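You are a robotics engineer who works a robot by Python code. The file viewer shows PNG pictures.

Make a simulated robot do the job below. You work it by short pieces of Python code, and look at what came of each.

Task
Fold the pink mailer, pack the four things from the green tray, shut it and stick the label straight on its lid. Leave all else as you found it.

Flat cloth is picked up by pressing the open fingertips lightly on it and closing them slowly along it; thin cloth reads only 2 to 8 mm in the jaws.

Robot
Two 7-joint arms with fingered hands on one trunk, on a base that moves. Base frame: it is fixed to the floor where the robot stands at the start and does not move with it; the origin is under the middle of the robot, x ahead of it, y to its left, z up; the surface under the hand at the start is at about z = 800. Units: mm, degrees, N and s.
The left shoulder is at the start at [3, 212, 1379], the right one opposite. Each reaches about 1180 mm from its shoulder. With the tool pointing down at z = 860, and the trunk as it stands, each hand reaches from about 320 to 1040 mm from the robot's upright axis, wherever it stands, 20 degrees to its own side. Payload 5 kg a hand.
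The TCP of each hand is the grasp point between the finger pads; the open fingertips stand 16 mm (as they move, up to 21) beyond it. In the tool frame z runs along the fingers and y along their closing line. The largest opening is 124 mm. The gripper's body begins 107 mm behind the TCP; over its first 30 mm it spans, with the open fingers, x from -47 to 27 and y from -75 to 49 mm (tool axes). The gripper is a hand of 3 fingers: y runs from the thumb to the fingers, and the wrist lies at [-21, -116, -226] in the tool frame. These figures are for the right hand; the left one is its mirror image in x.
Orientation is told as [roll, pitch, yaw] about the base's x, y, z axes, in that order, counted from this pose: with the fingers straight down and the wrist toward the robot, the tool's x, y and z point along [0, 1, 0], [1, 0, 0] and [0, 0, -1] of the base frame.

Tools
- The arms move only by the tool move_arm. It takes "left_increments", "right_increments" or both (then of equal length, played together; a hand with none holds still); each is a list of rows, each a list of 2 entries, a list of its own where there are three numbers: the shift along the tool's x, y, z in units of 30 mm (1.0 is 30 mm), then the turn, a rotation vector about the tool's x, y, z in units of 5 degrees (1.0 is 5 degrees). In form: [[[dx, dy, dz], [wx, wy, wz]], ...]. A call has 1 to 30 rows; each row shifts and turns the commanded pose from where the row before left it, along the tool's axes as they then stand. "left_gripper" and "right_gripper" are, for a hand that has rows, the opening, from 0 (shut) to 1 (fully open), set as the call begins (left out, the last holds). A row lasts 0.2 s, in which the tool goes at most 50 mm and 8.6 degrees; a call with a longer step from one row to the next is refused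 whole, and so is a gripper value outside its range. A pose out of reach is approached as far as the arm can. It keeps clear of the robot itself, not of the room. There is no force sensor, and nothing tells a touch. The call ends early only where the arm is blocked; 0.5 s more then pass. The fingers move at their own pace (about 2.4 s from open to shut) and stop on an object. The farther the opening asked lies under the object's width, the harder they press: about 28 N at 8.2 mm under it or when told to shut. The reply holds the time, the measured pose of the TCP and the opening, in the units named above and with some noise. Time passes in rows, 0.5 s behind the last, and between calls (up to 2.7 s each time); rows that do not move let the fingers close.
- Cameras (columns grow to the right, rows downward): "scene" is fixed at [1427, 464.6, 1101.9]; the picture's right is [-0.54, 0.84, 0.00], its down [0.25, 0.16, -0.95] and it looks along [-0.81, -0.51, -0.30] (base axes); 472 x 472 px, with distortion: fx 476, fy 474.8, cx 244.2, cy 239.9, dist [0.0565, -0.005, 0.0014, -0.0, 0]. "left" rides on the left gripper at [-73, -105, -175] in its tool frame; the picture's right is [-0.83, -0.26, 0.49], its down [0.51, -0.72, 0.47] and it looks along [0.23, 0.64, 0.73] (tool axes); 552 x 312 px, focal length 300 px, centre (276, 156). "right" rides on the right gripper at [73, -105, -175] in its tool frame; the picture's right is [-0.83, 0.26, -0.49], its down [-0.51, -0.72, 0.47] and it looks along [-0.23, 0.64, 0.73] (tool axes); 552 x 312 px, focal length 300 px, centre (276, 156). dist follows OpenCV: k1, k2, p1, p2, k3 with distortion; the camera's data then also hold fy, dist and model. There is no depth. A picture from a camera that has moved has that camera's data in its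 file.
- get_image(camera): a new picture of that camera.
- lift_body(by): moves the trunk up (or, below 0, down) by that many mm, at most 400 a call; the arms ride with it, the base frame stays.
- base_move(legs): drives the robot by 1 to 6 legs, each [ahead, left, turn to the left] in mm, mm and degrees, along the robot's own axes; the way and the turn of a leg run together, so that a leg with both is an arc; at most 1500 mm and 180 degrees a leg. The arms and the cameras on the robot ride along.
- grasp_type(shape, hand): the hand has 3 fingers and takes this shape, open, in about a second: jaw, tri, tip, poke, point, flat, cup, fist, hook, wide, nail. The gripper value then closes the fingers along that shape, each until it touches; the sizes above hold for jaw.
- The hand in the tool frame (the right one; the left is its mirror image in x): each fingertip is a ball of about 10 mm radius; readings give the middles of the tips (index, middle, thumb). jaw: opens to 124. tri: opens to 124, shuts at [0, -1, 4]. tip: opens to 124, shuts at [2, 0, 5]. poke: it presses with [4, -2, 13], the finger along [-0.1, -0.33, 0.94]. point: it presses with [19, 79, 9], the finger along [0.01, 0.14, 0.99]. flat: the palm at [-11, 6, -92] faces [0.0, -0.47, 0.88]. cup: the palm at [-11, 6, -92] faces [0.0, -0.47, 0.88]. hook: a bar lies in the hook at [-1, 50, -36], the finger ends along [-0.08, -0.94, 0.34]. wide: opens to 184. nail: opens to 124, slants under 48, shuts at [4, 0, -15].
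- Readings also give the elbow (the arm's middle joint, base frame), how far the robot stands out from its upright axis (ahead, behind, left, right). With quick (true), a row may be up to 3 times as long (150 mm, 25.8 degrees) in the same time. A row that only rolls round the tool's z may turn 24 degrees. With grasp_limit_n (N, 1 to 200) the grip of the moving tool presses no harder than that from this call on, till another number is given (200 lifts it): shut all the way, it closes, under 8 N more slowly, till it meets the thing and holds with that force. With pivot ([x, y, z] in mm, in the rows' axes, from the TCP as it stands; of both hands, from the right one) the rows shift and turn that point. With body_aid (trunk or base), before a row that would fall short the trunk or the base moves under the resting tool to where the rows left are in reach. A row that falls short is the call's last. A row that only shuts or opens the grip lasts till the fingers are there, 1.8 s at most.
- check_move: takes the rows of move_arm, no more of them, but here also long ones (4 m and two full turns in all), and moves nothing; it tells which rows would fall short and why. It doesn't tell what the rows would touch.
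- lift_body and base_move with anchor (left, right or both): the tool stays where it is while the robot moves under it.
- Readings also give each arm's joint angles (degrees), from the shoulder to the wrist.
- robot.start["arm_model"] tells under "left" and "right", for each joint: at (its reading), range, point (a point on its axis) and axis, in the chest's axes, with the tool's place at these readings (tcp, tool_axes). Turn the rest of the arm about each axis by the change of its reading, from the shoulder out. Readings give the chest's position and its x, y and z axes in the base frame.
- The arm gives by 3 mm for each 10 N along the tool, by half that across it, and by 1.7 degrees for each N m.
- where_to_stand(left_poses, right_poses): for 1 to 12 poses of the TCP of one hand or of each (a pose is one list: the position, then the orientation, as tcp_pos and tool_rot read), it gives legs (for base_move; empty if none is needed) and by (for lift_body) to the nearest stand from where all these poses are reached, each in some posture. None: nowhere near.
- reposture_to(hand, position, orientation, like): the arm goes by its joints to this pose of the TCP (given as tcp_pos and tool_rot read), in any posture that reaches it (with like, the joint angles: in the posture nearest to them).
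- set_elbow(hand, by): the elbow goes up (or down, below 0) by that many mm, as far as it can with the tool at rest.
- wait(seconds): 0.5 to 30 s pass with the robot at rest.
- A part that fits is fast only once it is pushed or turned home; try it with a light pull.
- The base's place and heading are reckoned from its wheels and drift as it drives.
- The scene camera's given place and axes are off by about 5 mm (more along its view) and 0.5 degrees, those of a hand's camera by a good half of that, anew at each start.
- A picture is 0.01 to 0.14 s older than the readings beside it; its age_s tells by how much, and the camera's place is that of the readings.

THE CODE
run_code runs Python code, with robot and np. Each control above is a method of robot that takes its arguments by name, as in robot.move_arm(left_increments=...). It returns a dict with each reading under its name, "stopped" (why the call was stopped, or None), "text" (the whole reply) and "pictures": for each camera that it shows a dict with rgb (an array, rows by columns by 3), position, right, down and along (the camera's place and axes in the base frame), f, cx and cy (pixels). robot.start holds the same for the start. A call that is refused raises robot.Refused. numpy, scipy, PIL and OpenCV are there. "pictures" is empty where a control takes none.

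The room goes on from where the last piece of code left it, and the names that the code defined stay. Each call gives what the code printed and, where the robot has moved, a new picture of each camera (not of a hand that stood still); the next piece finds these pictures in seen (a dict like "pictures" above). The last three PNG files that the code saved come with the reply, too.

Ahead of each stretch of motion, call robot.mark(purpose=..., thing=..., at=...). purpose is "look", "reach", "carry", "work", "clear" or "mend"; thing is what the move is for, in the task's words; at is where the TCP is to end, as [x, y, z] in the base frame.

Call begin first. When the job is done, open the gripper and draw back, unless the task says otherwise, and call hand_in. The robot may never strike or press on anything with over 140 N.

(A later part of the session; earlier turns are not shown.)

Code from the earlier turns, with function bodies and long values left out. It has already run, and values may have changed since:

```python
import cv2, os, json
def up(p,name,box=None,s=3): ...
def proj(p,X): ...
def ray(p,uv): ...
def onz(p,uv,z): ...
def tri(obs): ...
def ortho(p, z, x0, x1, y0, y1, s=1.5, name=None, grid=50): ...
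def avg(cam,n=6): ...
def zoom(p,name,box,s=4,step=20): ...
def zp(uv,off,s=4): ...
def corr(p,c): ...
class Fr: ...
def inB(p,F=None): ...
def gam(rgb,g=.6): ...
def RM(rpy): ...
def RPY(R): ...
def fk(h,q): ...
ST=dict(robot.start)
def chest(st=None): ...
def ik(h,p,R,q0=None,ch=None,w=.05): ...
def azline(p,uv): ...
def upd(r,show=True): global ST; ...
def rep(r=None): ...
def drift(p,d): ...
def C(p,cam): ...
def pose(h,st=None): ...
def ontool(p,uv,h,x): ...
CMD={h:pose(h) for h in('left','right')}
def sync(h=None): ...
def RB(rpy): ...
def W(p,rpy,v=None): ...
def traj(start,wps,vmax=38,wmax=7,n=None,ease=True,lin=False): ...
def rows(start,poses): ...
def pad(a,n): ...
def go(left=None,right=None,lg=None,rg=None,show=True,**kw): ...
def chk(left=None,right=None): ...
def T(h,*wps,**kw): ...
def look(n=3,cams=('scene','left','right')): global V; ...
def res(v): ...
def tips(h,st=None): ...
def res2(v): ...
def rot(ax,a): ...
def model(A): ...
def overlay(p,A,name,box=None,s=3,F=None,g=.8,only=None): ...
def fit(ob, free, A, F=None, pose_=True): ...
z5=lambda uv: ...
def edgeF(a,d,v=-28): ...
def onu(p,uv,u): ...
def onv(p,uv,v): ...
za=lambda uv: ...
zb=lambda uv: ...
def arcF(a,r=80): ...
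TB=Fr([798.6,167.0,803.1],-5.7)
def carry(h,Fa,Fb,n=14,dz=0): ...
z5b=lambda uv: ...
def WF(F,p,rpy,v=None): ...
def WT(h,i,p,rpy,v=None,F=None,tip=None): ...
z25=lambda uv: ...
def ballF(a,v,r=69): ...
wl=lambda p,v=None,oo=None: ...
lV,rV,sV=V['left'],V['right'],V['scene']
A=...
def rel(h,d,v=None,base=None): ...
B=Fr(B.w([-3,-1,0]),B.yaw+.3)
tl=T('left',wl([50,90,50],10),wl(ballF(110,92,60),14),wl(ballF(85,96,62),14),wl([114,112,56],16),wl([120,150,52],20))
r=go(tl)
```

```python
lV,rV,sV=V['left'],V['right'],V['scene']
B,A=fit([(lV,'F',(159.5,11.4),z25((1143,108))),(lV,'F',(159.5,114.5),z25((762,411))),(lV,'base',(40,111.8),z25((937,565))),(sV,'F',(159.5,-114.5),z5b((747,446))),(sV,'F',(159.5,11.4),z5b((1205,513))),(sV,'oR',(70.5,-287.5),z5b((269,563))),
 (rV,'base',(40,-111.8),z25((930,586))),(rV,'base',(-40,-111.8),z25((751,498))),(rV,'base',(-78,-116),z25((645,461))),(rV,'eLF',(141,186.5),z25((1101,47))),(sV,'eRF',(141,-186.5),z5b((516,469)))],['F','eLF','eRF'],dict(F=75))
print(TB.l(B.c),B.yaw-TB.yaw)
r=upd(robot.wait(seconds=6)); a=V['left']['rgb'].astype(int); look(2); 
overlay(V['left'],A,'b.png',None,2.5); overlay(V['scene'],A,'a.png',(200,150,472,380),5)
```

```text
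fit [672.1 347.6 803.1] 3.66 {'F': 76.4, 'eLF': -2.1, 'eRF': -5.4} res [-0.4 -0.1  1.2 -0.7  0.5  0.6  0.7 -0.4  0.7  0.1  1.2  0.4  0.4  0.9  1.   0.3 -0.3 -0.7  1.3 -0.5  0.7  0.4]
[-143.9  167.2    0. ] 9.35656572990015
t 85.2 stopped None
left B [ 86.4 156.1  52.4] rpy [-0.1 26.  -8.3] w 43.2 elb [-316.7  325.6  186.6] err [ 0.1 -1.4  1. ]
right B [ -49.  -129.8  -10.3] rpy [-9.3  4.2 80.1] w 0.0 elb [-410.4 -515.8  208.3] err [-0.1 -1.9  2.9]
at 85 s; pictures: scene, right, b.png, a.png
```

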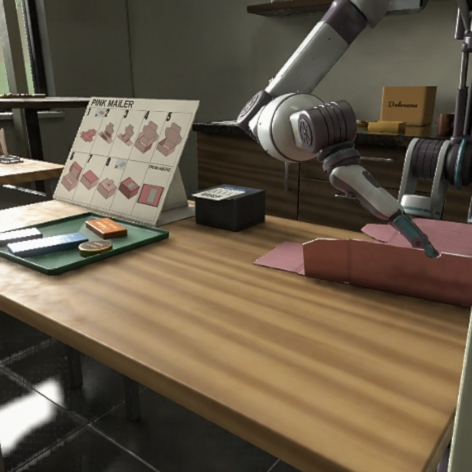

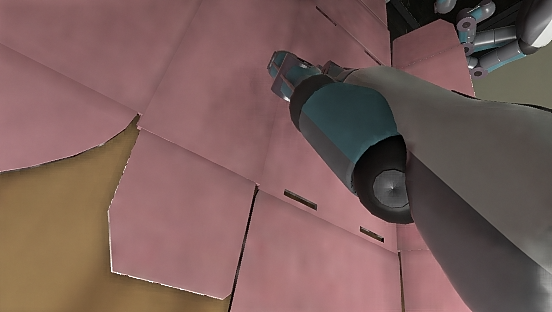

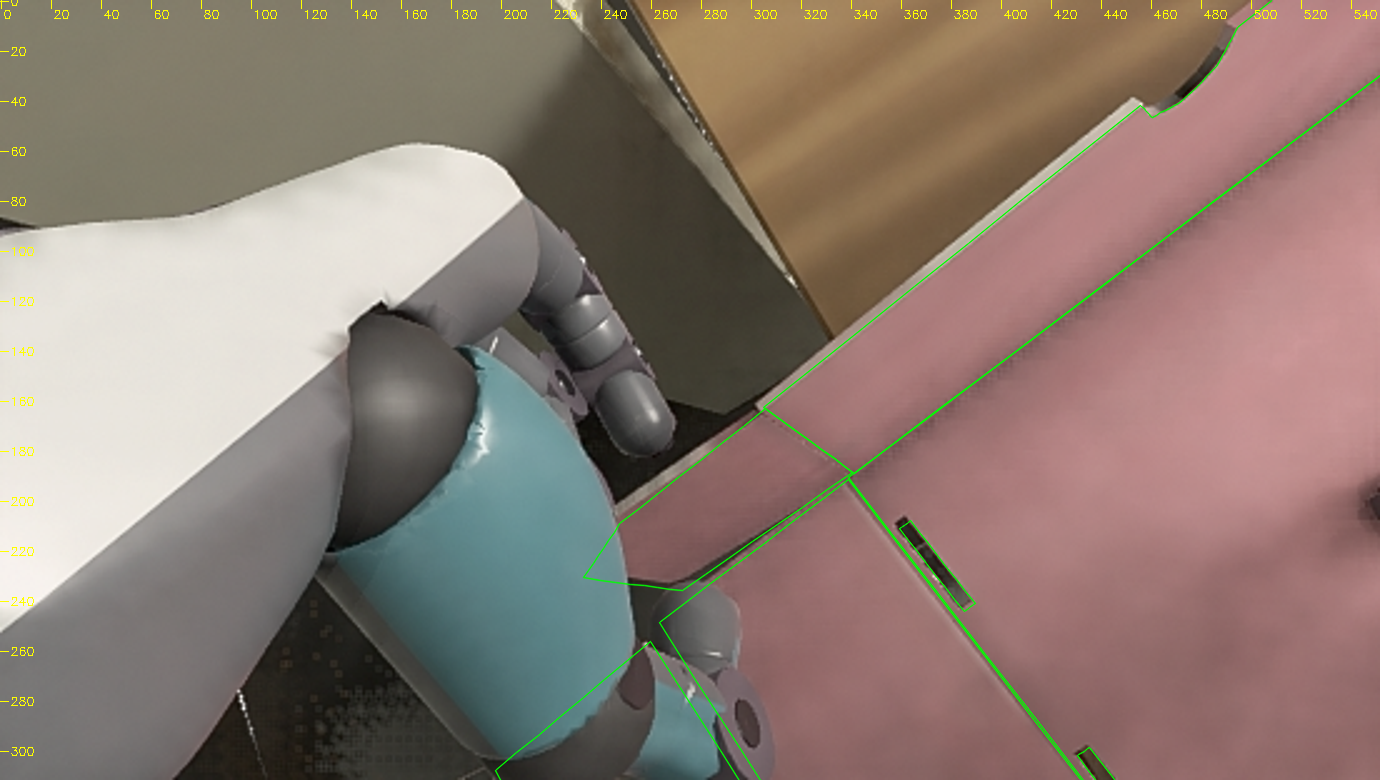

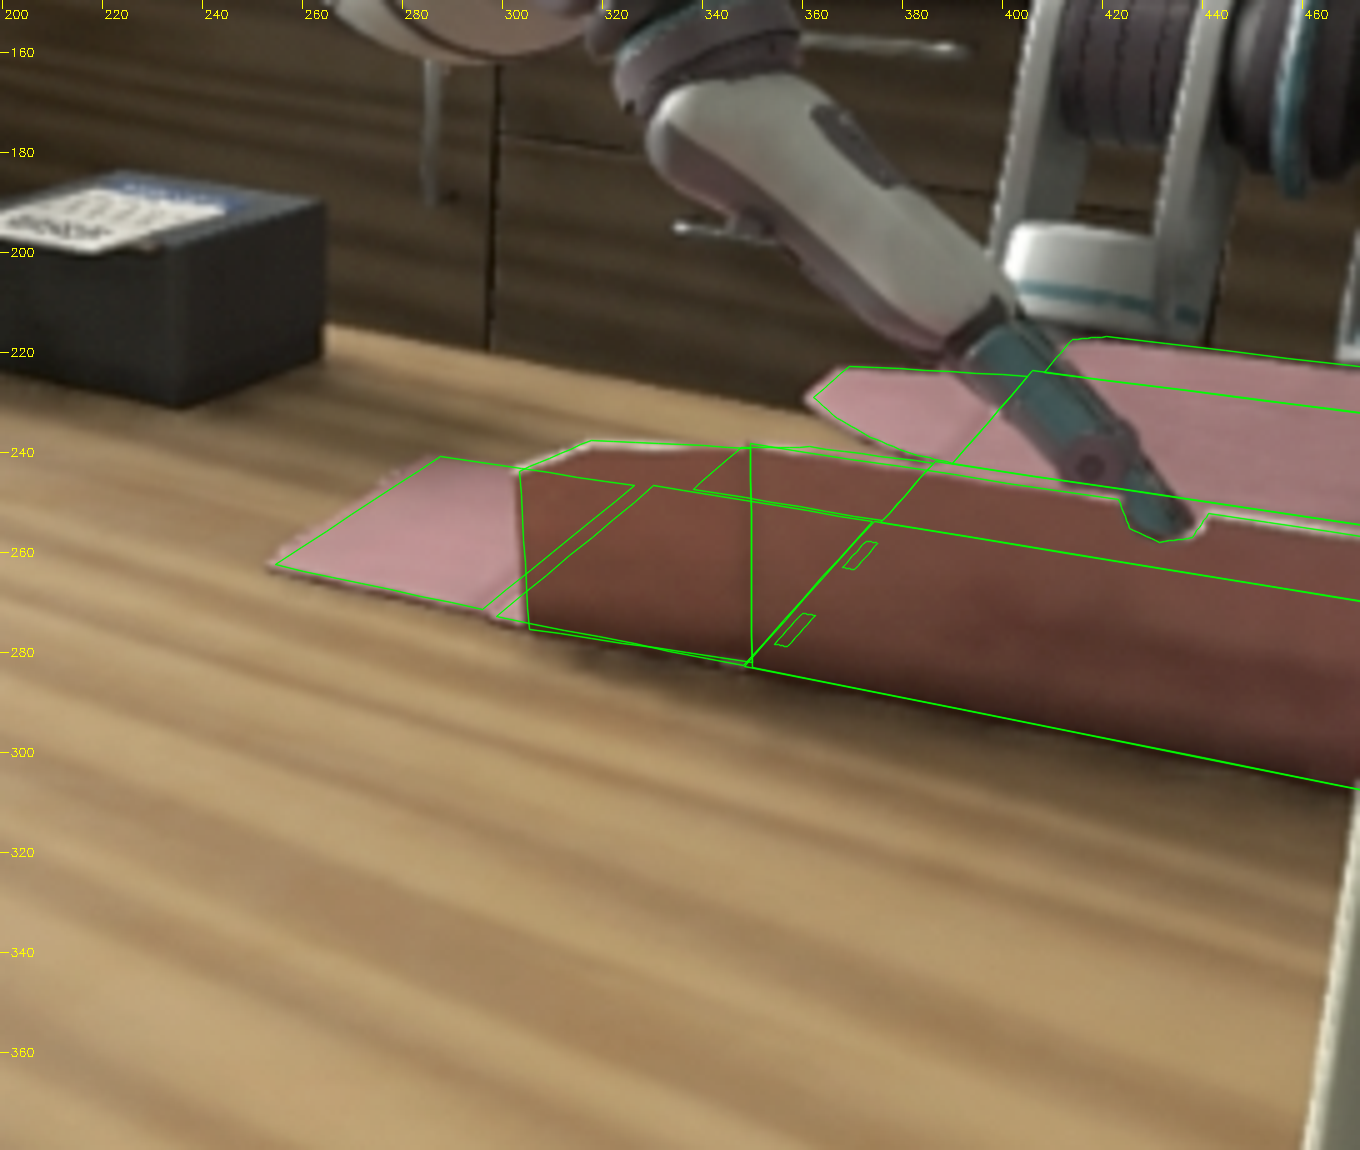

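```python
from matplotlib.path import Path as MP
```

```text
Traceback (most recent call last):
  File "code47", line 2, in <module>
    from matplotlib.path import Path as MP
ModuleNotFoundError: No module named 'matplotlib'
at 85 s; pictures: none, as the robot has not moved
```

```python
def two(a,b,l1,l2,side):
    a=np.array(a,float);b=np.array(b,float); d=b-a; L=min(np.linalg.norm(d[1:]),l1+l2-.01); e=d[1:]/np.linalg.norm(d[1:])
    x=(l1*l1-l2*l2+L*L)/(2*L); y=np.sqrt(max(l1*l1-x*x,0)); n=np.array([e[1],-e[0]])*side
    return np.r_[a[0]+d[0]*x/L,a[1:]+e*x+n*y]
def hand(h,shape,w=None):
    # spheres (name, centre, radius) in the tool frame
    caps=[]
    def fing(nm,mcp,tip,sl,pip=None,dip=None):
        tip=np.array(tip,float); s=np.radians(sl)
        dip=np.array(dip,float) if dip is not None else tip+[0,23*np.cos(s),-23*np.sin(s)]
        pip=np.array(pip,float) if pip is not None else two(mcp,dip,63,35,1)
        caps.extend([(nm+'1',mcp,pip,12),(nm+'2',pip,dip,11.5),(nm+'3',dip,tip,9.5)])
    def thumb(tip,sl,mcp=None):
        tip=np.array(tip,float); s=np.radians(sl); ip=tip+[0,-28*np.cos(s),-28*np.sin(s)]; c=[5,-52,-121]
        m=np.array(mcp,float) if mcp is not None else two(c,ip,62,42,-1); caps.extend([('t1',c,m,18),('t2',m,ip,12.5),('t3',ip,tip,11.3)])
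    iM,mM=[13,31,-100],[-22,31,-102]
    if shape=='jaw':
        f=w/124; y=w/2+9.5; fing('i',iM,[8.5,y,5],37+29*f); fing('m',mM,[-16,y,5],37+29*f); thumb([0,-w/2-11,3],73+25*f)
    elif shape=='nail':
        fing('i',iM,[3.5,w/2+9.5,-15],22); fing('m',mM,[-13,-4.5,-57],-40,pip=[-17,48,-45],dip=[-14,14,-42]); thumb([3,-w/2-11,-16],23)
    elif shape=='wide':
        f=w/184; y=w/2+9.5; z=WZ(w); fing('i',iM,[8.5,y,z],37+58*f); fing('m',mM,[-16,y,z],37+58*f); thumb([0,-w/2-11,z],73+45*f)
    elif shape=='flat':
        fing('i',iM,[16,119,-30],140); fing('m',mM,[-15,130,-24],140); caps.extend([('t1',[5,-52,-121],[30,0,-95],18),('t3',[30,0,-95],[51,69,-58],12)])
    caps+=[('palm',[8,25,-108],[0,-55,-160],19),('palm',[-26,25,-108],[-28,-65,-160],20),('palm',[-10,0,-122],[-14,-60,-160],24),('flange',[-21,-78,-176],[-21,-95,-198],38),('wrist',[-21,-116,-226],[-21,-116,-227],58),('cam',[78,-115,-188],[78,-116,-189],22),('cam',[10,-85,-180],[73,-110,-185],9)]
    out=[]
    for nm,a,b,r in caps:
        a=np.array(a,float);b=np.array(b,float)
        for t in np.linspace(0,1,max(2,int(np.linalg.norm(b-a)/8))): out.append((nm,(a+(b-a)*t)*([-1,1,1] if h=='left' else 1),r))
    return [o[0] for o in out],np.array([o[1] for o in out]),np.array([o[2] for o in out])
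WZ=lambda w:float(np.interp(w,[0,124,184],[4,3,-20]))
def polyd(P,X):
    n=np.cross(P[1]-P[0],P[-1]-P[0]); n/=np.linalg.norm(n); e1=(P[1]-P[0])/np.linalg.norm(P[1]-P[0]); e2=np.cross(n,e1)
    Q=np.c_[(P-P[0])@e1,(P-P[0])@e2].astype(np.float32); Y=X-P[0]
    d2=np.array([max(0,-cv2.pointPolygonTest(Q,(float(y@e1),float(y@e2)),True)) for y in Y]); return np.hypot(d2,Y@n)-1.4
def boxd(X,lo,hi): return np.linalg.norm(np.maximum(0,np.maximum(np.array(lo)-X,X-np.array(hi))),axis=1)
CARD=[np.array([[-90,-412,0],[-245,-412,265],[-250,-850,265],[-95,-850,0]],float),np.array([[-400,-412,0],[-245,-412,265],[-250,-850,265],[-405,-850,0]],float),np.array([[-90,-412,0],[-245,-412,265],[-400,-412,0]],float)]
def clear(h,P,shape,w,A,F=None,thr=6,arm=True,q0=None,pr=True):
    F=F or B; nm,c,r=hand(h,shape,w); X=c@P[1].T+P[0]; nm=list(nm); info=''
    if arm:
        q,e,pts=ik(h,P[0],P[1],q0); fa=np.linspace(pts[3],pts[5],14); ua=np.linspace(pts[1],pts[3],10)
        X=np.r_[X,fa,ua]; r=np.r_[r,np.linspace(62,45,14),[60]*10]; nm+=['forearm']*14+['upper']*10; info='q %s e %.1f elbTB %s'%(np.round(q).astype(int).tolist(),e,np.round(TB.l(pts[3])).astype(int).tolist())
    Y=F.l(X); Z=TB.l(X); D={k:polyd(Pn,Y) for k,Pn in model(A)[0].items() if not k.startswith('slot')}
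    D['table']=boxd(Z,[-324,-1100,-36],[297,282,-2.5]); D['pillar']=boxd(Z,[120,311,-800],[304,492,1500]); D['printer']=boxd(Z,[-268,-370,-3],[-152,-252,72]); D['label']=boxd(Z,[-215,-350,69],[-112,-258,76]); D['tray']=boxd(Z,[-45,-610,-3],[228,-320,14])
    D['card']=np.min([polyd(Pn,Z) for Pn in CARD],0); out=[]
    for k,d in D.items():
        d=d-r; seen_={}
        for i in np.where(d<(thr if k not in('pillar','card') else 25))[0]: seen_[nm[i]]=min(seen_.get(nm[i],99),d[i])
        if seen_: out.append(k+':'+','.join('%s %.0f'%(a,b) for a,b in seen_.items()))
    if pr: print(' | '.join(out),'  ',info)
    return (q if arm else None)
def Rb(z,y):
    z=np.array(z,float); z/=np.linalg.norm(z); y=np.array(y,float); y-=z*(y@z); y/=np.linalg.norm(y); return np.c_[np.cross(y,z),y,z]
rep(); print(B.l(tips('left')))
tipL=[-3.5,31,-15]
ear=[([104,158,50],[-8,22,-6],10),([76,166,52],[-25,14,-3],35),([50,158,55],[-42,6,0],62),([36,130,56],[-55,0,0],95),([36,100,56],[-62,0,0],128),([42,72,54],[-62,0,0],152)]
for p,o_,e in ear:
    Pz=wl(p,None,o_); print(p,end=' '); clear('left',Pz,'nail',43,dict(F=78,eLF=e))
```

```text
t 85.2 stopped None
left B [ 86.4 156.1  52.4] rpy [-0.1 26.  -8.3] w 43.2 elb [-316.7  325.6  186.6] err [ 0.1 -1.4  1. ]
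right B [ -49.  -129.8  -10.3] rpy [-9.3  4.2 80.1] w 0.0 elb [-410.4 -515.8  208.3] err [-0.1 -1.9  2.9]
[[119.9 148.2  51.9]
 [109.5 164.5 105.3]
 [ 65.3 157.5  82.2]]
[104, 158, 50]     q [26, 23, -11, 97, 30, -95, 17] e 0.0 elbTB [-551, 438, 168]
[76, 166, 52]     q [15, 19, 2, 103, 38, -85, 17] e 0.0 elbTB [-629, 409, 133]
[50, 158, 55]     q [6, 11, 13, 106, 49, -75, 12] e 0.0 elbTB [-690, 347, 108]
[36, 130, 56]     q [4, 4, 19, 104, 60, -71, 3] e 0.1 elbTB [-709, 290, 98]
[36, 100, 56] eLF:i2 2,i3 4    q [4, 0, 19, 102, 64, -70, 2] e 0.1 elbTB [-704, 261, 96]
[42, 72, 54] F:i1 -3,i2 -3 | eLF:i1 -9,i2 -9,i3 -4    q [4, 0, 16, 102, 62, -68, 3] e 0.1 elbTB [-702, 254, 96]
at 85 s; pictures: none, as the robot has not moved
```

```python
def touch(h,P,shape,w,A,key,rng,panel=None,F=None):
    # the largest angle in rng at which the panel still cuts the hand (+ which part)
    F=F or B; nm,c,r=hand(h,shape,w); Y=F.l(c@P[1].T+P[0]); best=None
    for a in rng:
        d=polyd(model({**A,key:a})[0][panel or key],Y)-r
        if d.min()<0: best=(a,nm[int(d.argmin())])
        elif best: break
    return best
ear=[([104,162,46],[-8,22,-6]),([76,168,44],[-25,14,0]),([50,158,44],[-42,6,5]),([34,130,44],[-55,0,10]),([34,100,44],[-62,0,12]),([44,76,42],[-62,0,14])]
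for p,o_ in ear:
    Pz=wl(p,None,o_); t=touch('left',Pz,'nail',43,dict(F=78),'eLF',range(-10,180,3)); print(p,t,end=' '); clear('left',Pz,'nail',43,dict(F=78,eLF=t[0] if t else 0),arm=False)
tl=T('left',*[wl(p,16,o_) for p,o_ in ear]); chk(tl); print(len(tl))
```

```text
[104, 162, 46] (-1, 'm2') eLF:i3 4,m2 -1,m3 1    
[76, 168, 44] (23, 'i3') eLF:i3 -0,m2 2,m3 4    
[50, 158, 44] (50, 'i3') eLF:i3 -1    
[34, 130, 44] (83, 'i3') eLF:i3 -2    
[34, 100, 44] (116, 'i3') eLF:i2 -0,i3 -1    
[44, 76, 42] (158, 'i2') F:i1 1,i2 2 | eLF:i1 1,i2 -0,i3 2    
every row is in reach
left fingertips at the last pose, as now bent (base frame): [[712.0, 424.0, 845.0], [665.0, 456.0, 851.0], [652.0, 407.0, 845.0]]
15
at 85 s; pictures: scene
```

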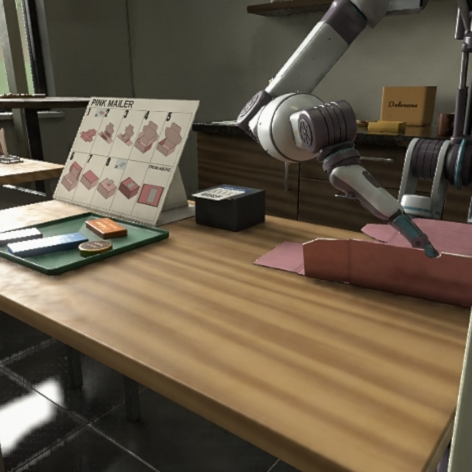

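```python
ear[-1]=([42,78,42],[-62,0,14])
tl=T('left',*[wl(p,14,o_) for p,o_ in ear])
robot.mark(purpose='work',thing='pink mailer: fold the left front ear in',at=tl[-1][0].tolist())
r=go(tl); print(B.l(tips('left')),r['left_fingertips'])
look(2); A=dict(F=72,eLF=145,eRF=-5)
overlay(V['left'],A,'b.png',None,2.5);overlay(V['right'],A,'c.png',None,2.5);overlay(V['scene'],A,'a.png',(200,150,472,380),5)
```

```text
t 88.8 stopped None
left B [15.6 56.7 31.7] rpy [-61.9  -0.1  14.1] w 43.1 elb [-589.7  270.   109.1] err [ 0.9 -2.6 -0.2]
right B [ -48.7 -129.9  -10.1] rpy [-9.4  4.1 79.9] w 118.9 elb [-410.4 -515.8  208.3] err [ 0.2 -2.1  3.1]
[[ 42.8  75.4  41.3]
 [ -4.1 110.   47.6]
 [-19.1  61.8  42.2]] [[-3.0, 31.0, -14.6], [12.6, -6.0, -57.3], [-3.0, -32.4, -16.9]]
at 89 s; pictures: scene, right, left, b.png, c.png, a.png
```

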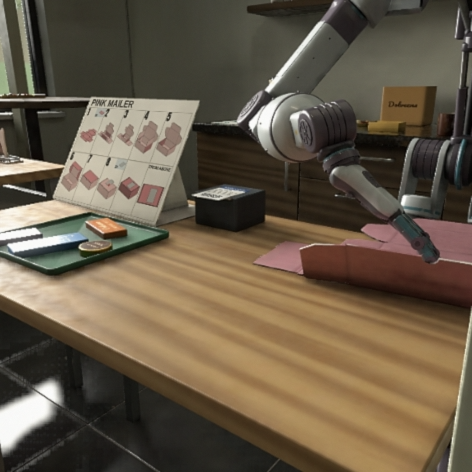

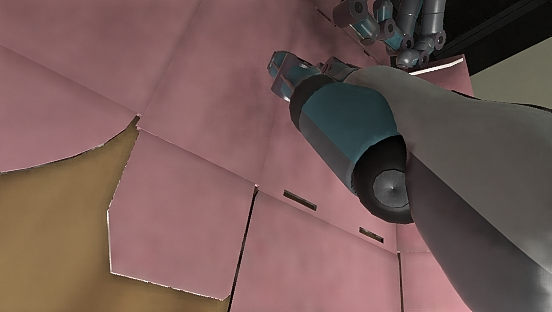

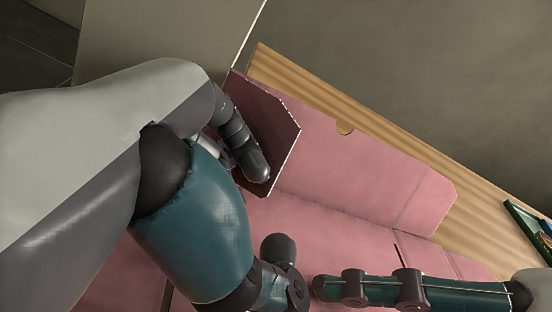

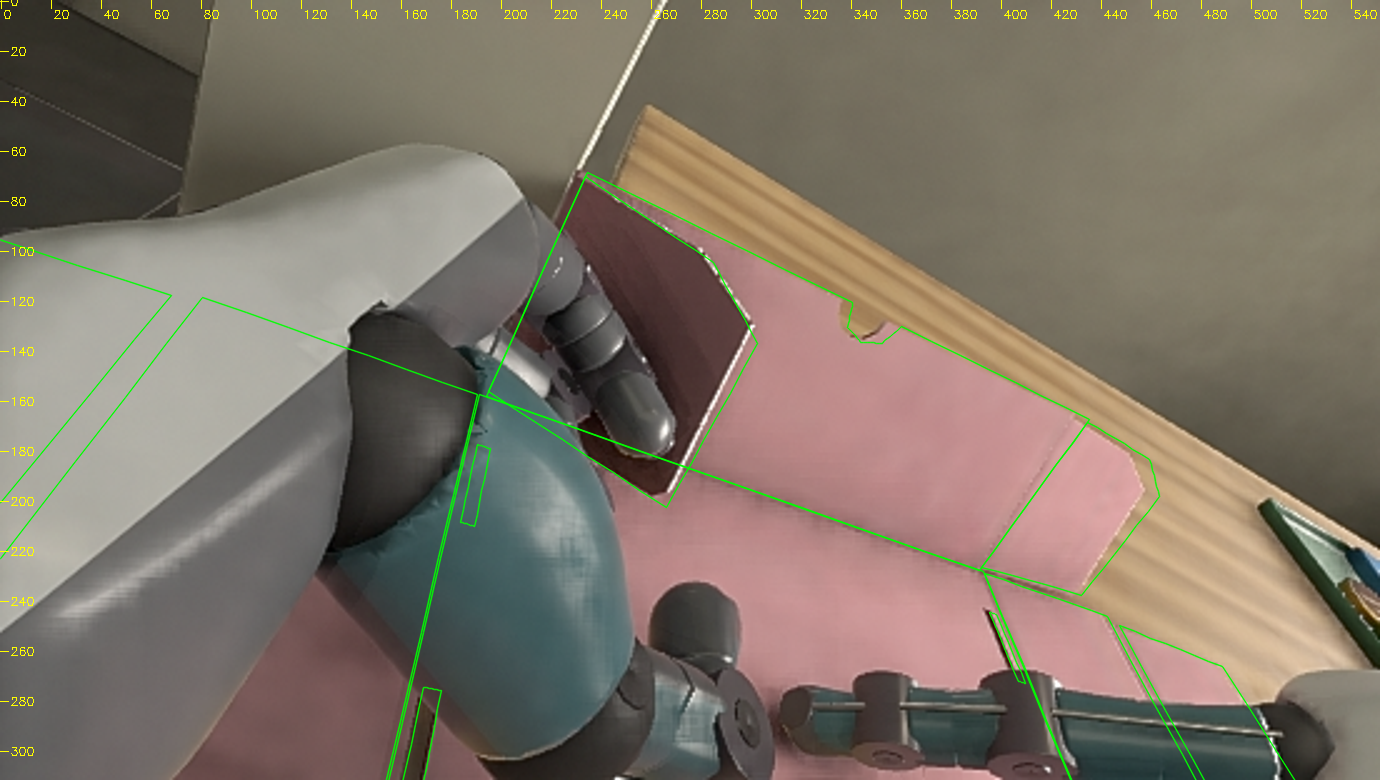

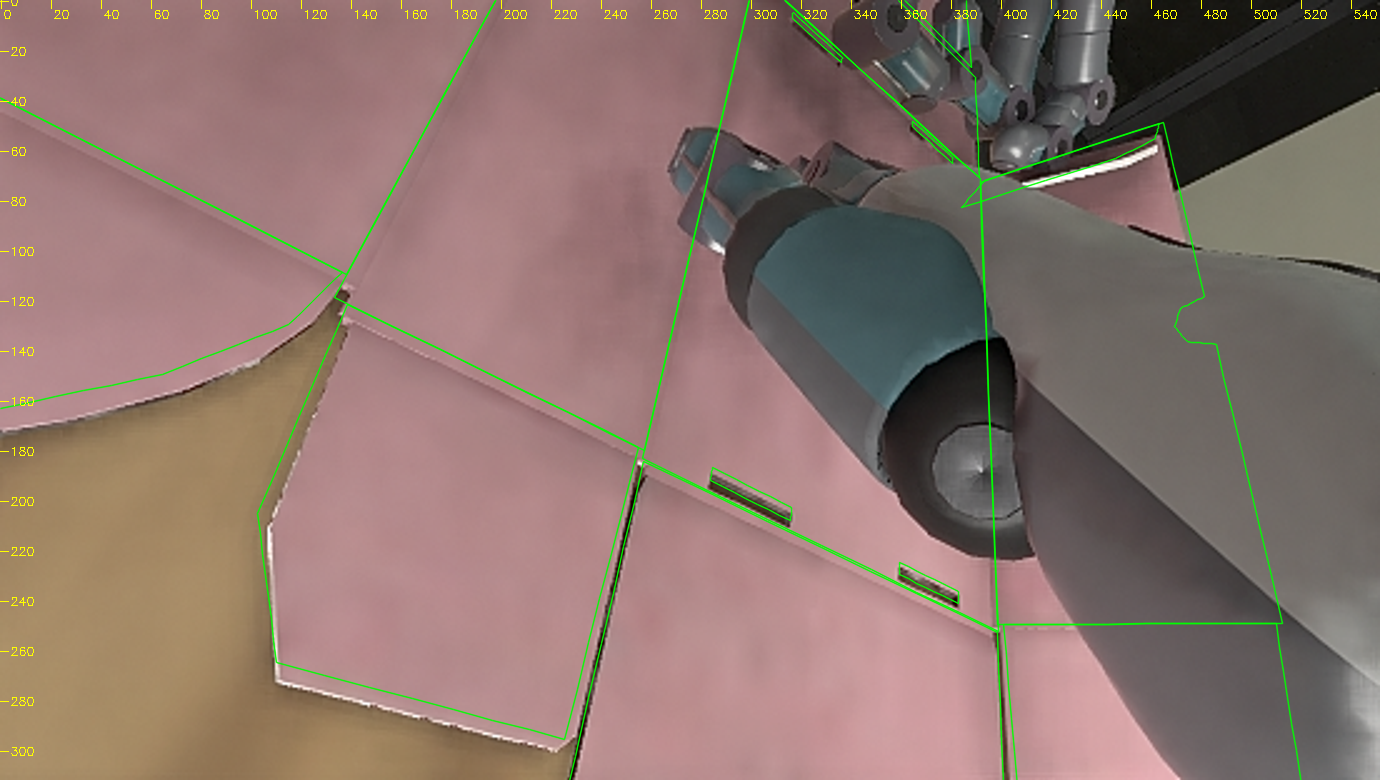

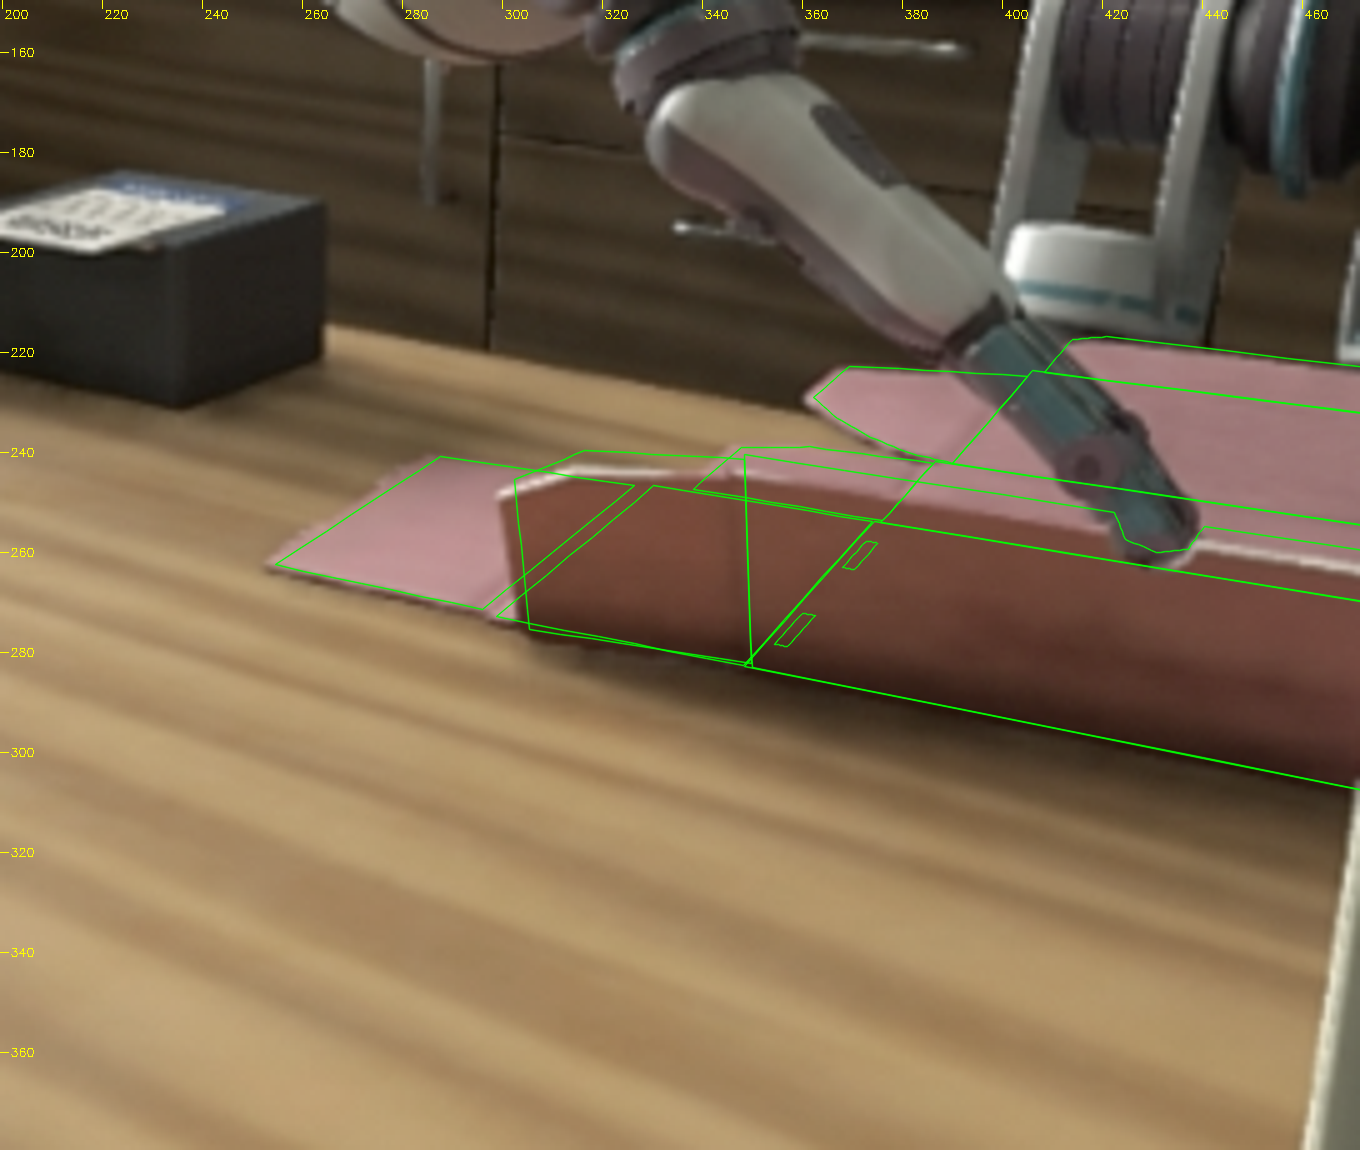

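```python
robot.mark(purpose='clear',thing='pink mailer: left front ear',at=B.w([-60,215,55]).tolist())
tl=T('left',wl([30,108,44],14,[-62,0,12]),wl([16,160,50],22,[-64,0,12]),wl([-25,222,55],30,[-68,0,12]))
r=go(tl); print(B.l(tips('left')))
look(2); A=dict(F=72,eLF=75,eRF=-5)
overlay(V['left'],A,'b.png',None,2.5);overlay(V['right'],A,'c.png',None,2.5)
Pp=W([42,-52,17],[0,-25,90])
for K in(110,125,138):
    t=touch('right',Pp,'jaw',3,dict(F=74,K=K),'lid',range(10,-70,-3)); t2=touch('right',Pp,'jaw',3,dict(F=74,K=K),'lid',range(10,-70,-3),'wR'); print(K,t,t2)
clear('right',Pp,'jaw',3,dict(F=74,K=138,lid=-35),thr=12)
```

```text
t 91.1 stopped None
left B [-53.4 202.6  45.7] rpy [-68.   -0.2  12.4] w 43.2 elb [-654.   359.1  148.3] err [-0.7 -0.7 -0.4]
right B [ -48.7 -130.5  -10.2] rpy [-9.3  4.2 79.7] w 118.9 elb [-417.2 -515.9  211.9] err [ 0.3 -2.7  3. ]
[[-26.1 221.4  55.1]
 [-71.8 257.8  55.5]
 [-88.2 209.8  54.7]]
110 None None
125 (1, 'palm') (1, 'flange')
138 (-23, 'palm') (-23, 'palm')
base:i3 6,m3 6,t3 -4 | table:i3 10,m3 10,t3 0    q [34, 19, -33, 79, 88, -72, -76] e 0.1 elbTB [-427, -289, 180]
at 91 s; pictures: scene, left, b.png, c.png
```

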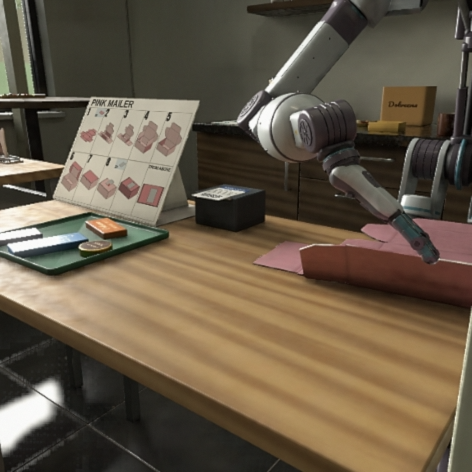

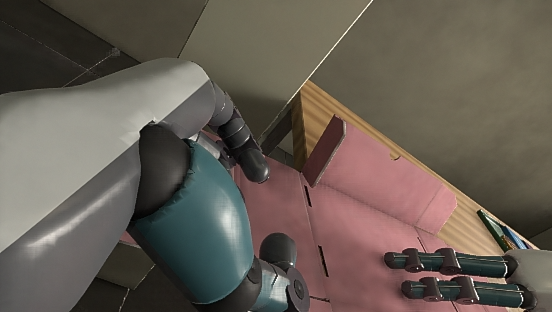

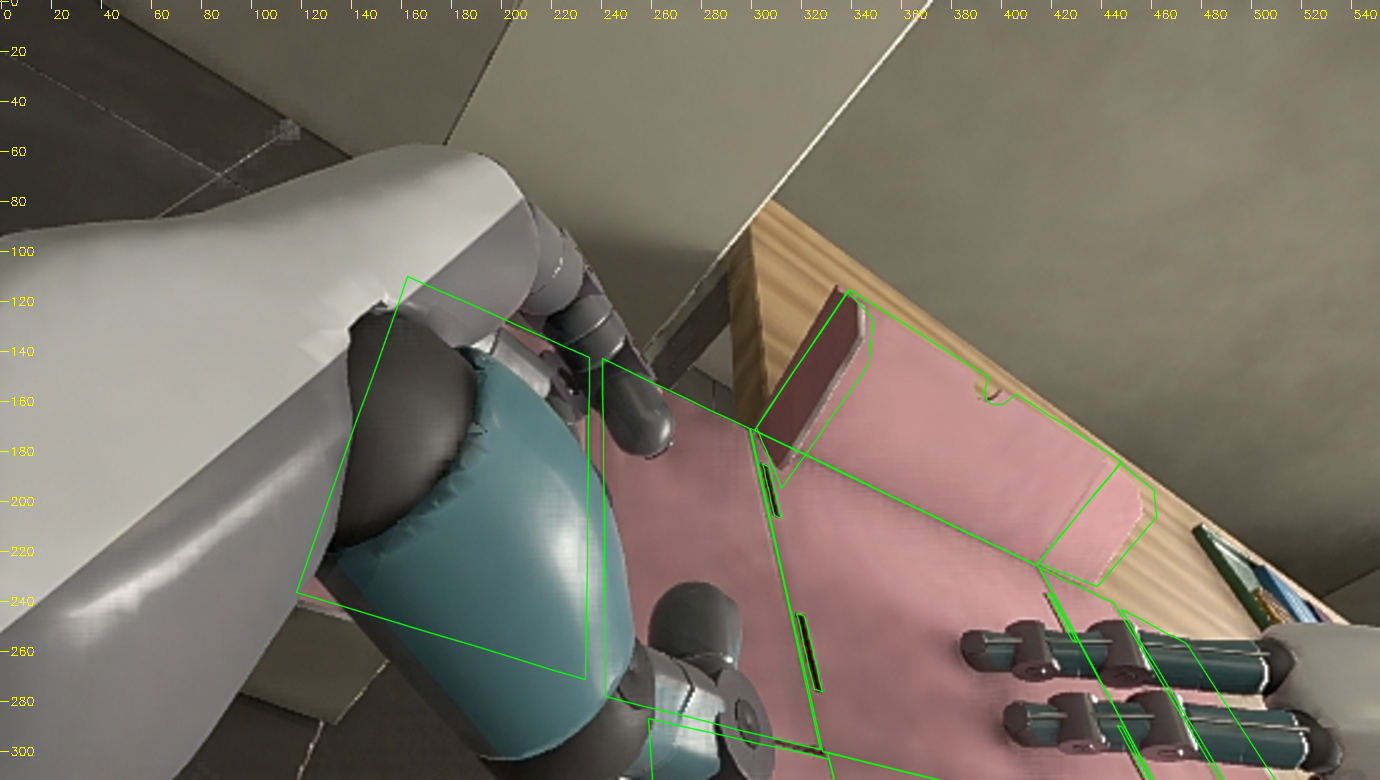

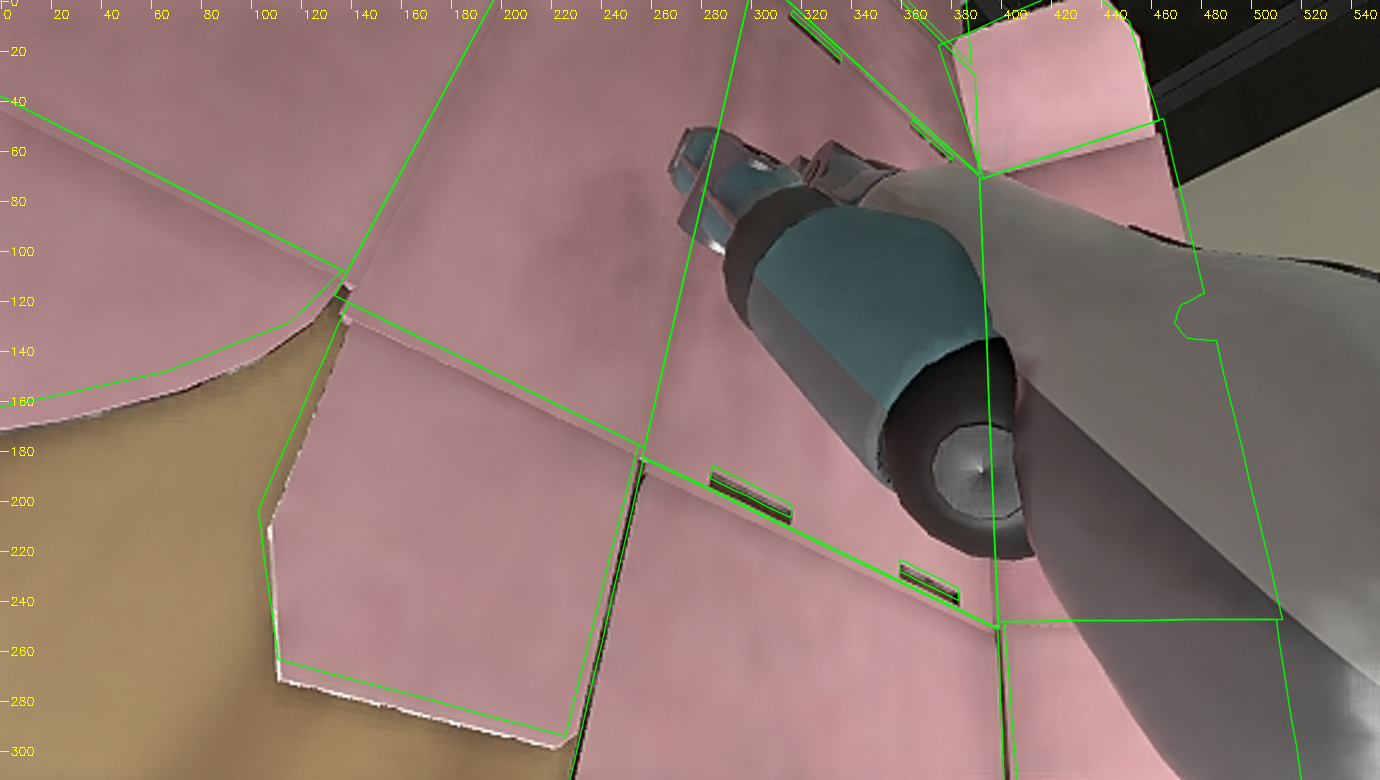

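```python
r=upd(robot.grasp_type(shape='wide',hand='left'),False); print(r['left_fingertips'],r['left_grip_width'])
F4=Fr(B.c+TB.R@np.array([-44,10,0]),B.yaw)
robot.mark(purpose='work',thing='pink mailer: slide the back wall over the table edge',at=F4.w(B.l(CMD['right'][0])).tolist())
tr=carry('right',B,F4,6); B=Fr(B.c+TB.R@np.array([-33,8,0]),B.yaw)
tl=T('left',W([-150,235,50],[-76,0,14]),n=6)
r=go(tl,tr); print(r['left_fingertips'],r['left_grip_width'])
look(2); A=dict(F=68,eLF=74,eRF=-5)
overlay(V['left'],A,'b.png',None,2.5);overlay(V['right'],A,'c.png',None,2.5);overlay(V['scene'],A,'a.png',(200,150,472,380),5)
```

```text
[[-7.9, 99.7, -18.1], [16.1, 93.1, -14.0], [0.6, -101.0, -17.2]] 176.7
t 94.4 stopped None
left B [-147.6  233.8   49.8] rpy [-76.   -0.3  14. ] w 183.3 elb [-734.3  306.5  176.5] err [ 2.4 -1.2 -0.2]
right B [ -57.4 -126.    -9.5] rpy [-9.3  4.  78.8] w 118.9 elb [-406.3 -534.6  199.5] err [ 2.1 -1.9  3.7]
[[-8.2, 100.6, -19.3], [15.7, 101.3, -17.7], [-0.4, -101.6, -19.1]] 183.3
at 94 s; pictures: scene, right, left, b.png, c.png, a.png
```

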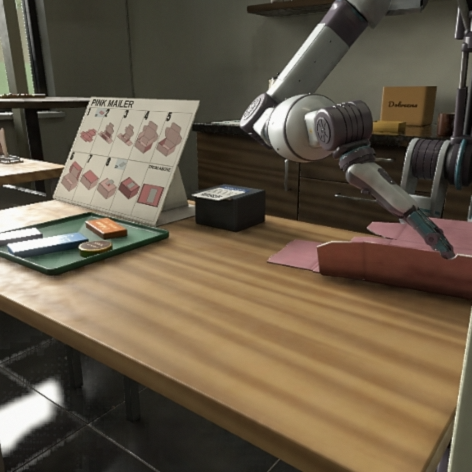

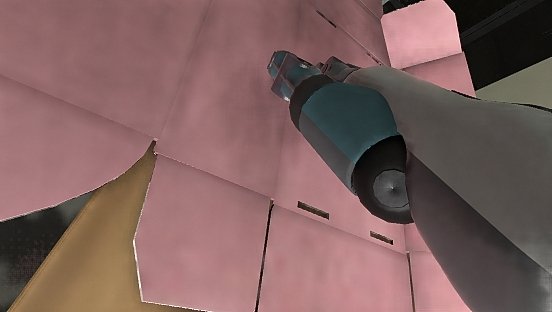

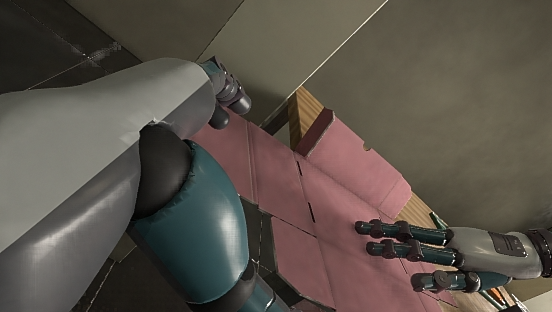

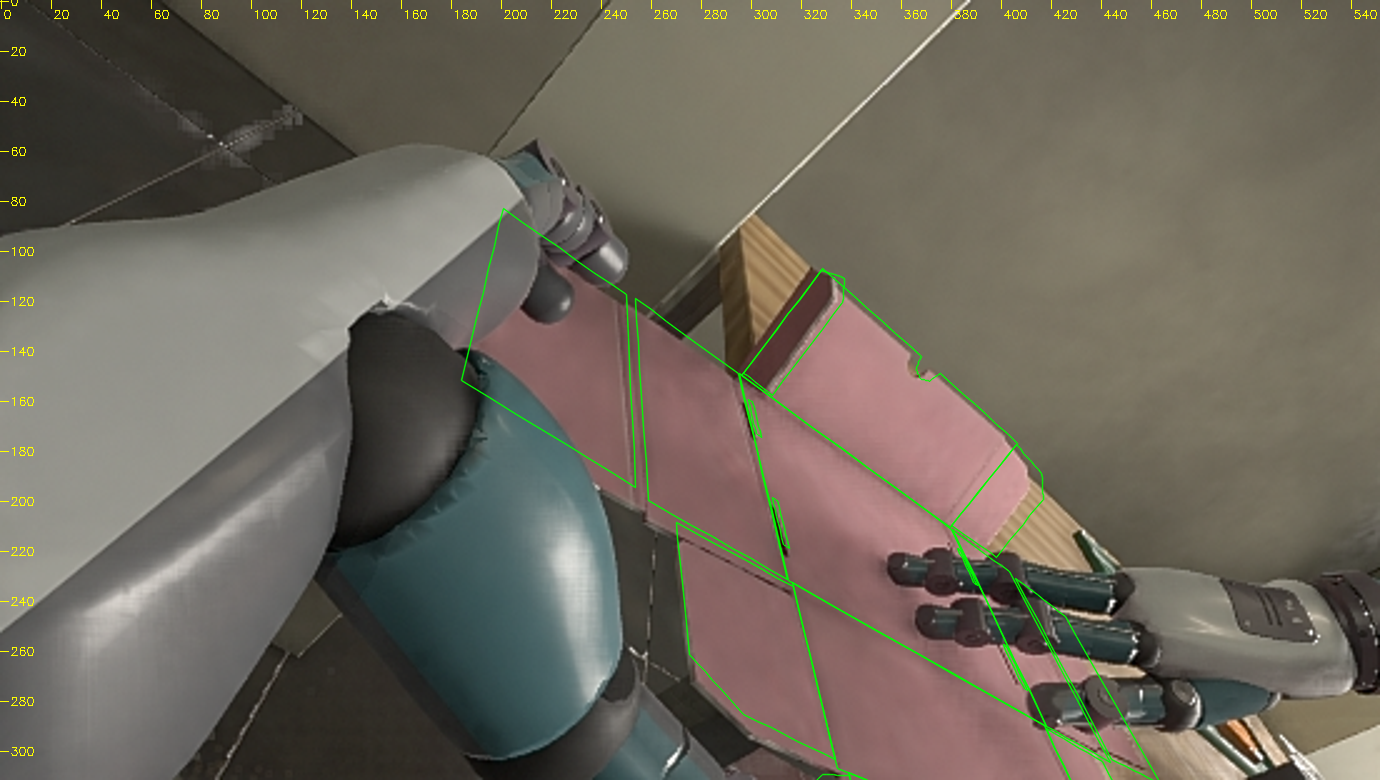

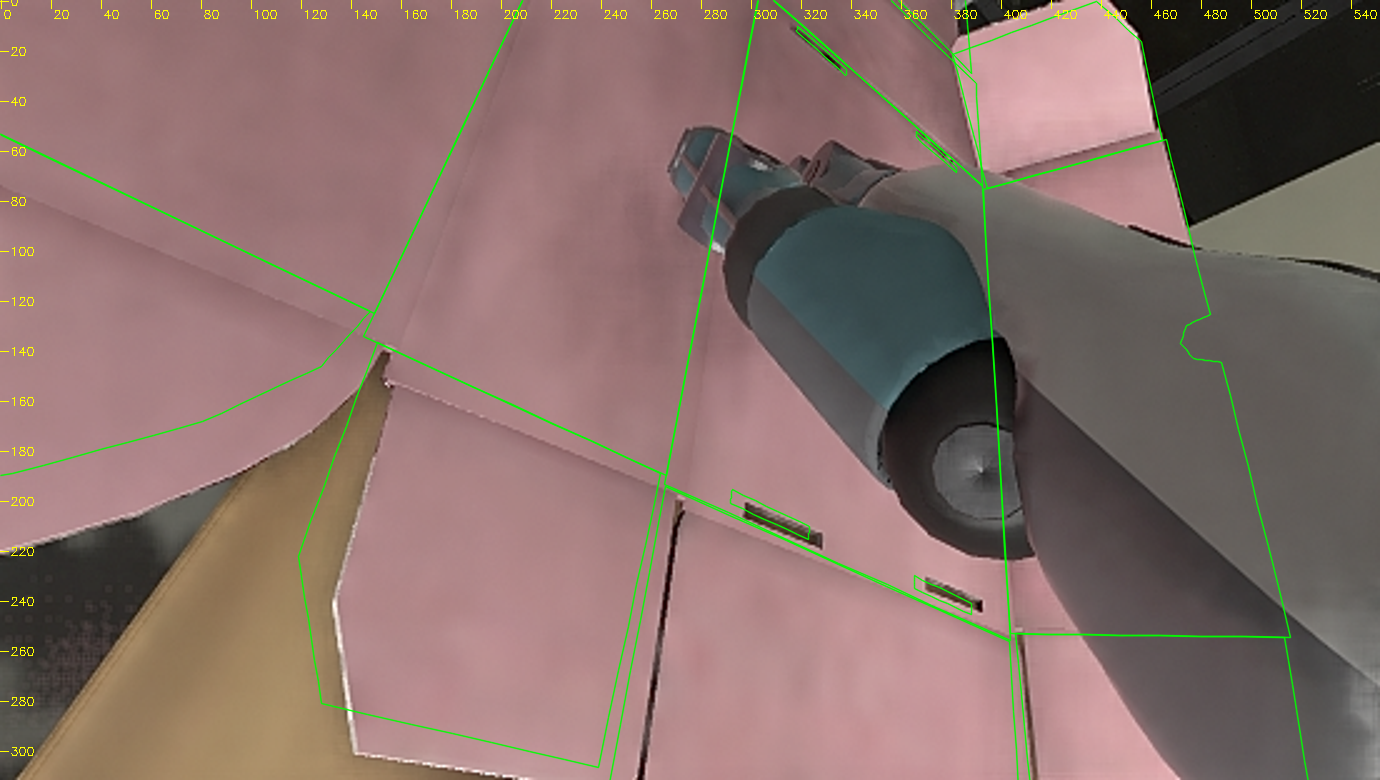

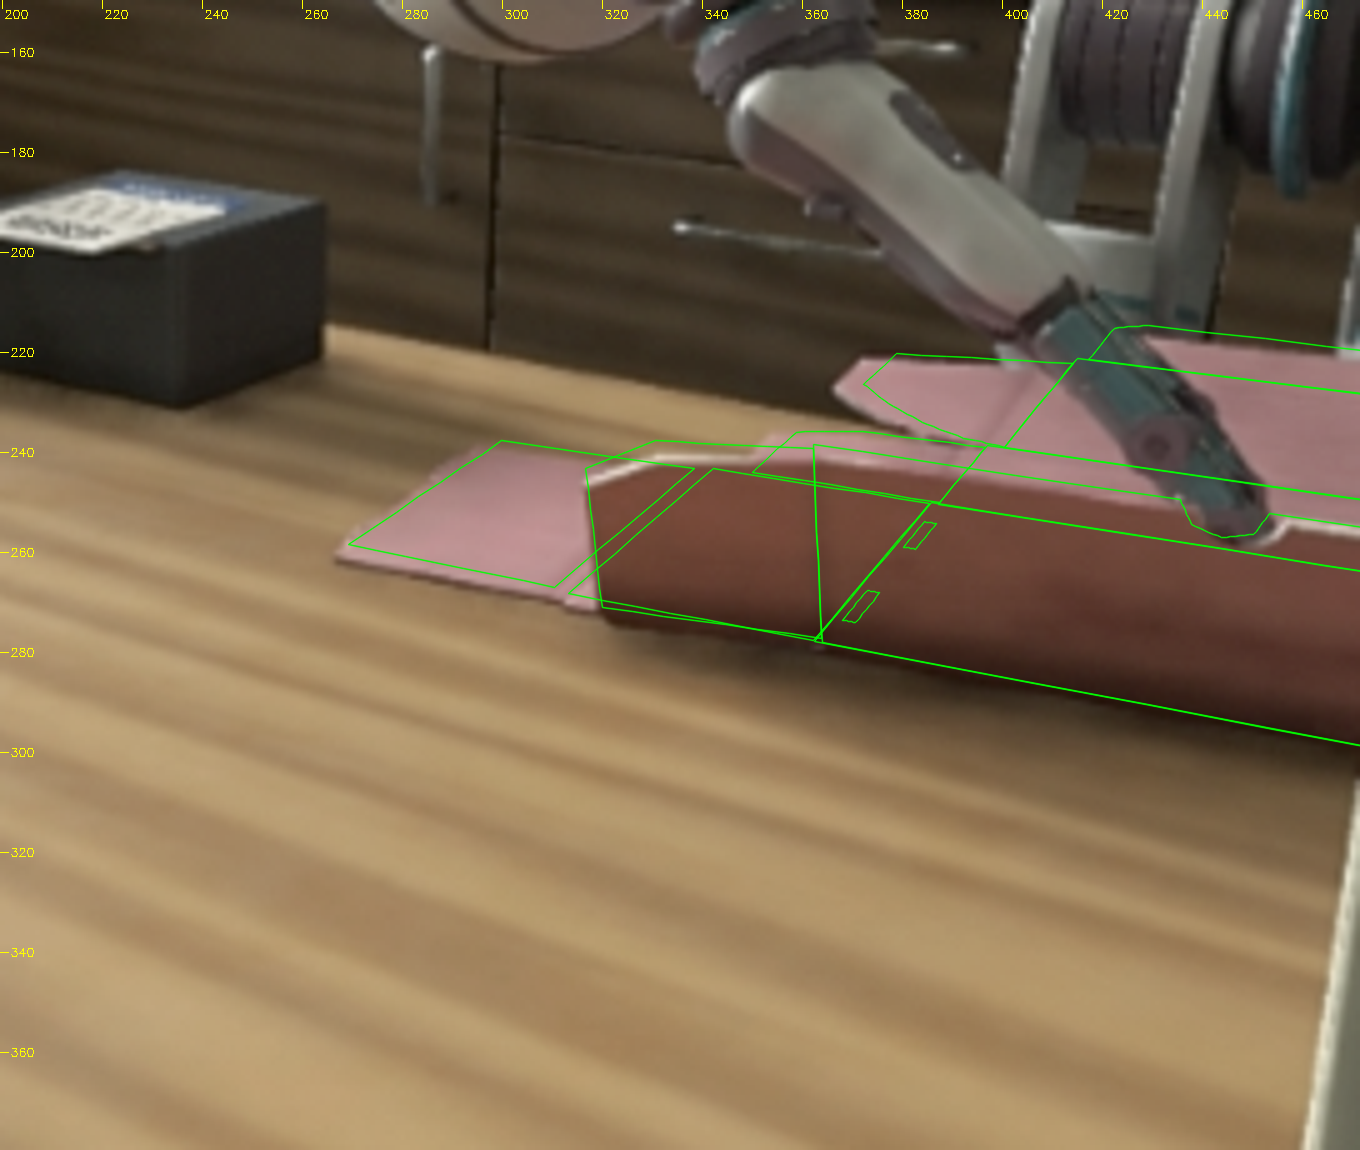

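```python
lV,rV,sV=V['left'],V['right'],V['scene']
B,A=fit([(sV,'oR',(70.5,-287.5),z5b((334,559))),(rV,'base',(40,-111.8),z25((953,595))),(rV,'base',(-40,-111.8),z25((783,525))),(rV,'base',(-78,-116),z25((680,500))),(rV,'base',(-161,-108),z25((388,349))),(rV,'base',(-40,111.8),z25((822,50))),(rV,'base',(40,111.8),z25((935,148))),
 (lV,'base',(-40,111.8),z25((781,528))),(lV,'base',(-78,116),z25((792,588))),(lV,'F',(159.5,11.4),z25((912,367)))],['F'],dict(F=68))
print(TB.l(B.c),B.yaw-TB.yaw)
print('near edge',[TB.l(onz(rV,z25(uv),801)) for uv in[(245,478),(20,778)]])
print('corner in box',B.l(TB.w([-324,282,0])),B.l(TB.w([-324,200,0])),'wall corner',TB.l(B.w([-161,114.5,0])))
# the wide hand's finger joints, from the left picture
for nm,uv,x in[('DIP',(560,225),-20),('PIP',(545,170),-22),('tip',(607,262),-8)]: print(nm,ontool(lV,z25(uv),'left',x))
zoom(gam(lV['rgb'],.7),'a.png',(170,40,290,150),10,10)
```

```text
fit [641.6 358.6 803.1] 5.67 {'F': 69.2} res [ 1.1 -0.7  0.2  0.9  0.6  0.8  0.1 -0.5  0.3 -1.2 -1.5  0.2 -0.7  0.   1.2 -0.3  1.6  0.3  2.9 -5.3]
[-175.3  175.     0. ] 11.365907397352629
near edge [array([-319.2,   -2. ,   -2.1]), array([-319. ,  -56. ,   -2.1])]
corner in box [-124.7  134.2    0. ] [-140.9   53.8    0. ] wall corner [-355.7  255.5    0. ]
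DIP [-20.   52.4 -70.7]
PIP [-22.   70.  -75.2]
tip [ -8.   99.  -18.5]
at 94 s; pictures: a.png
```

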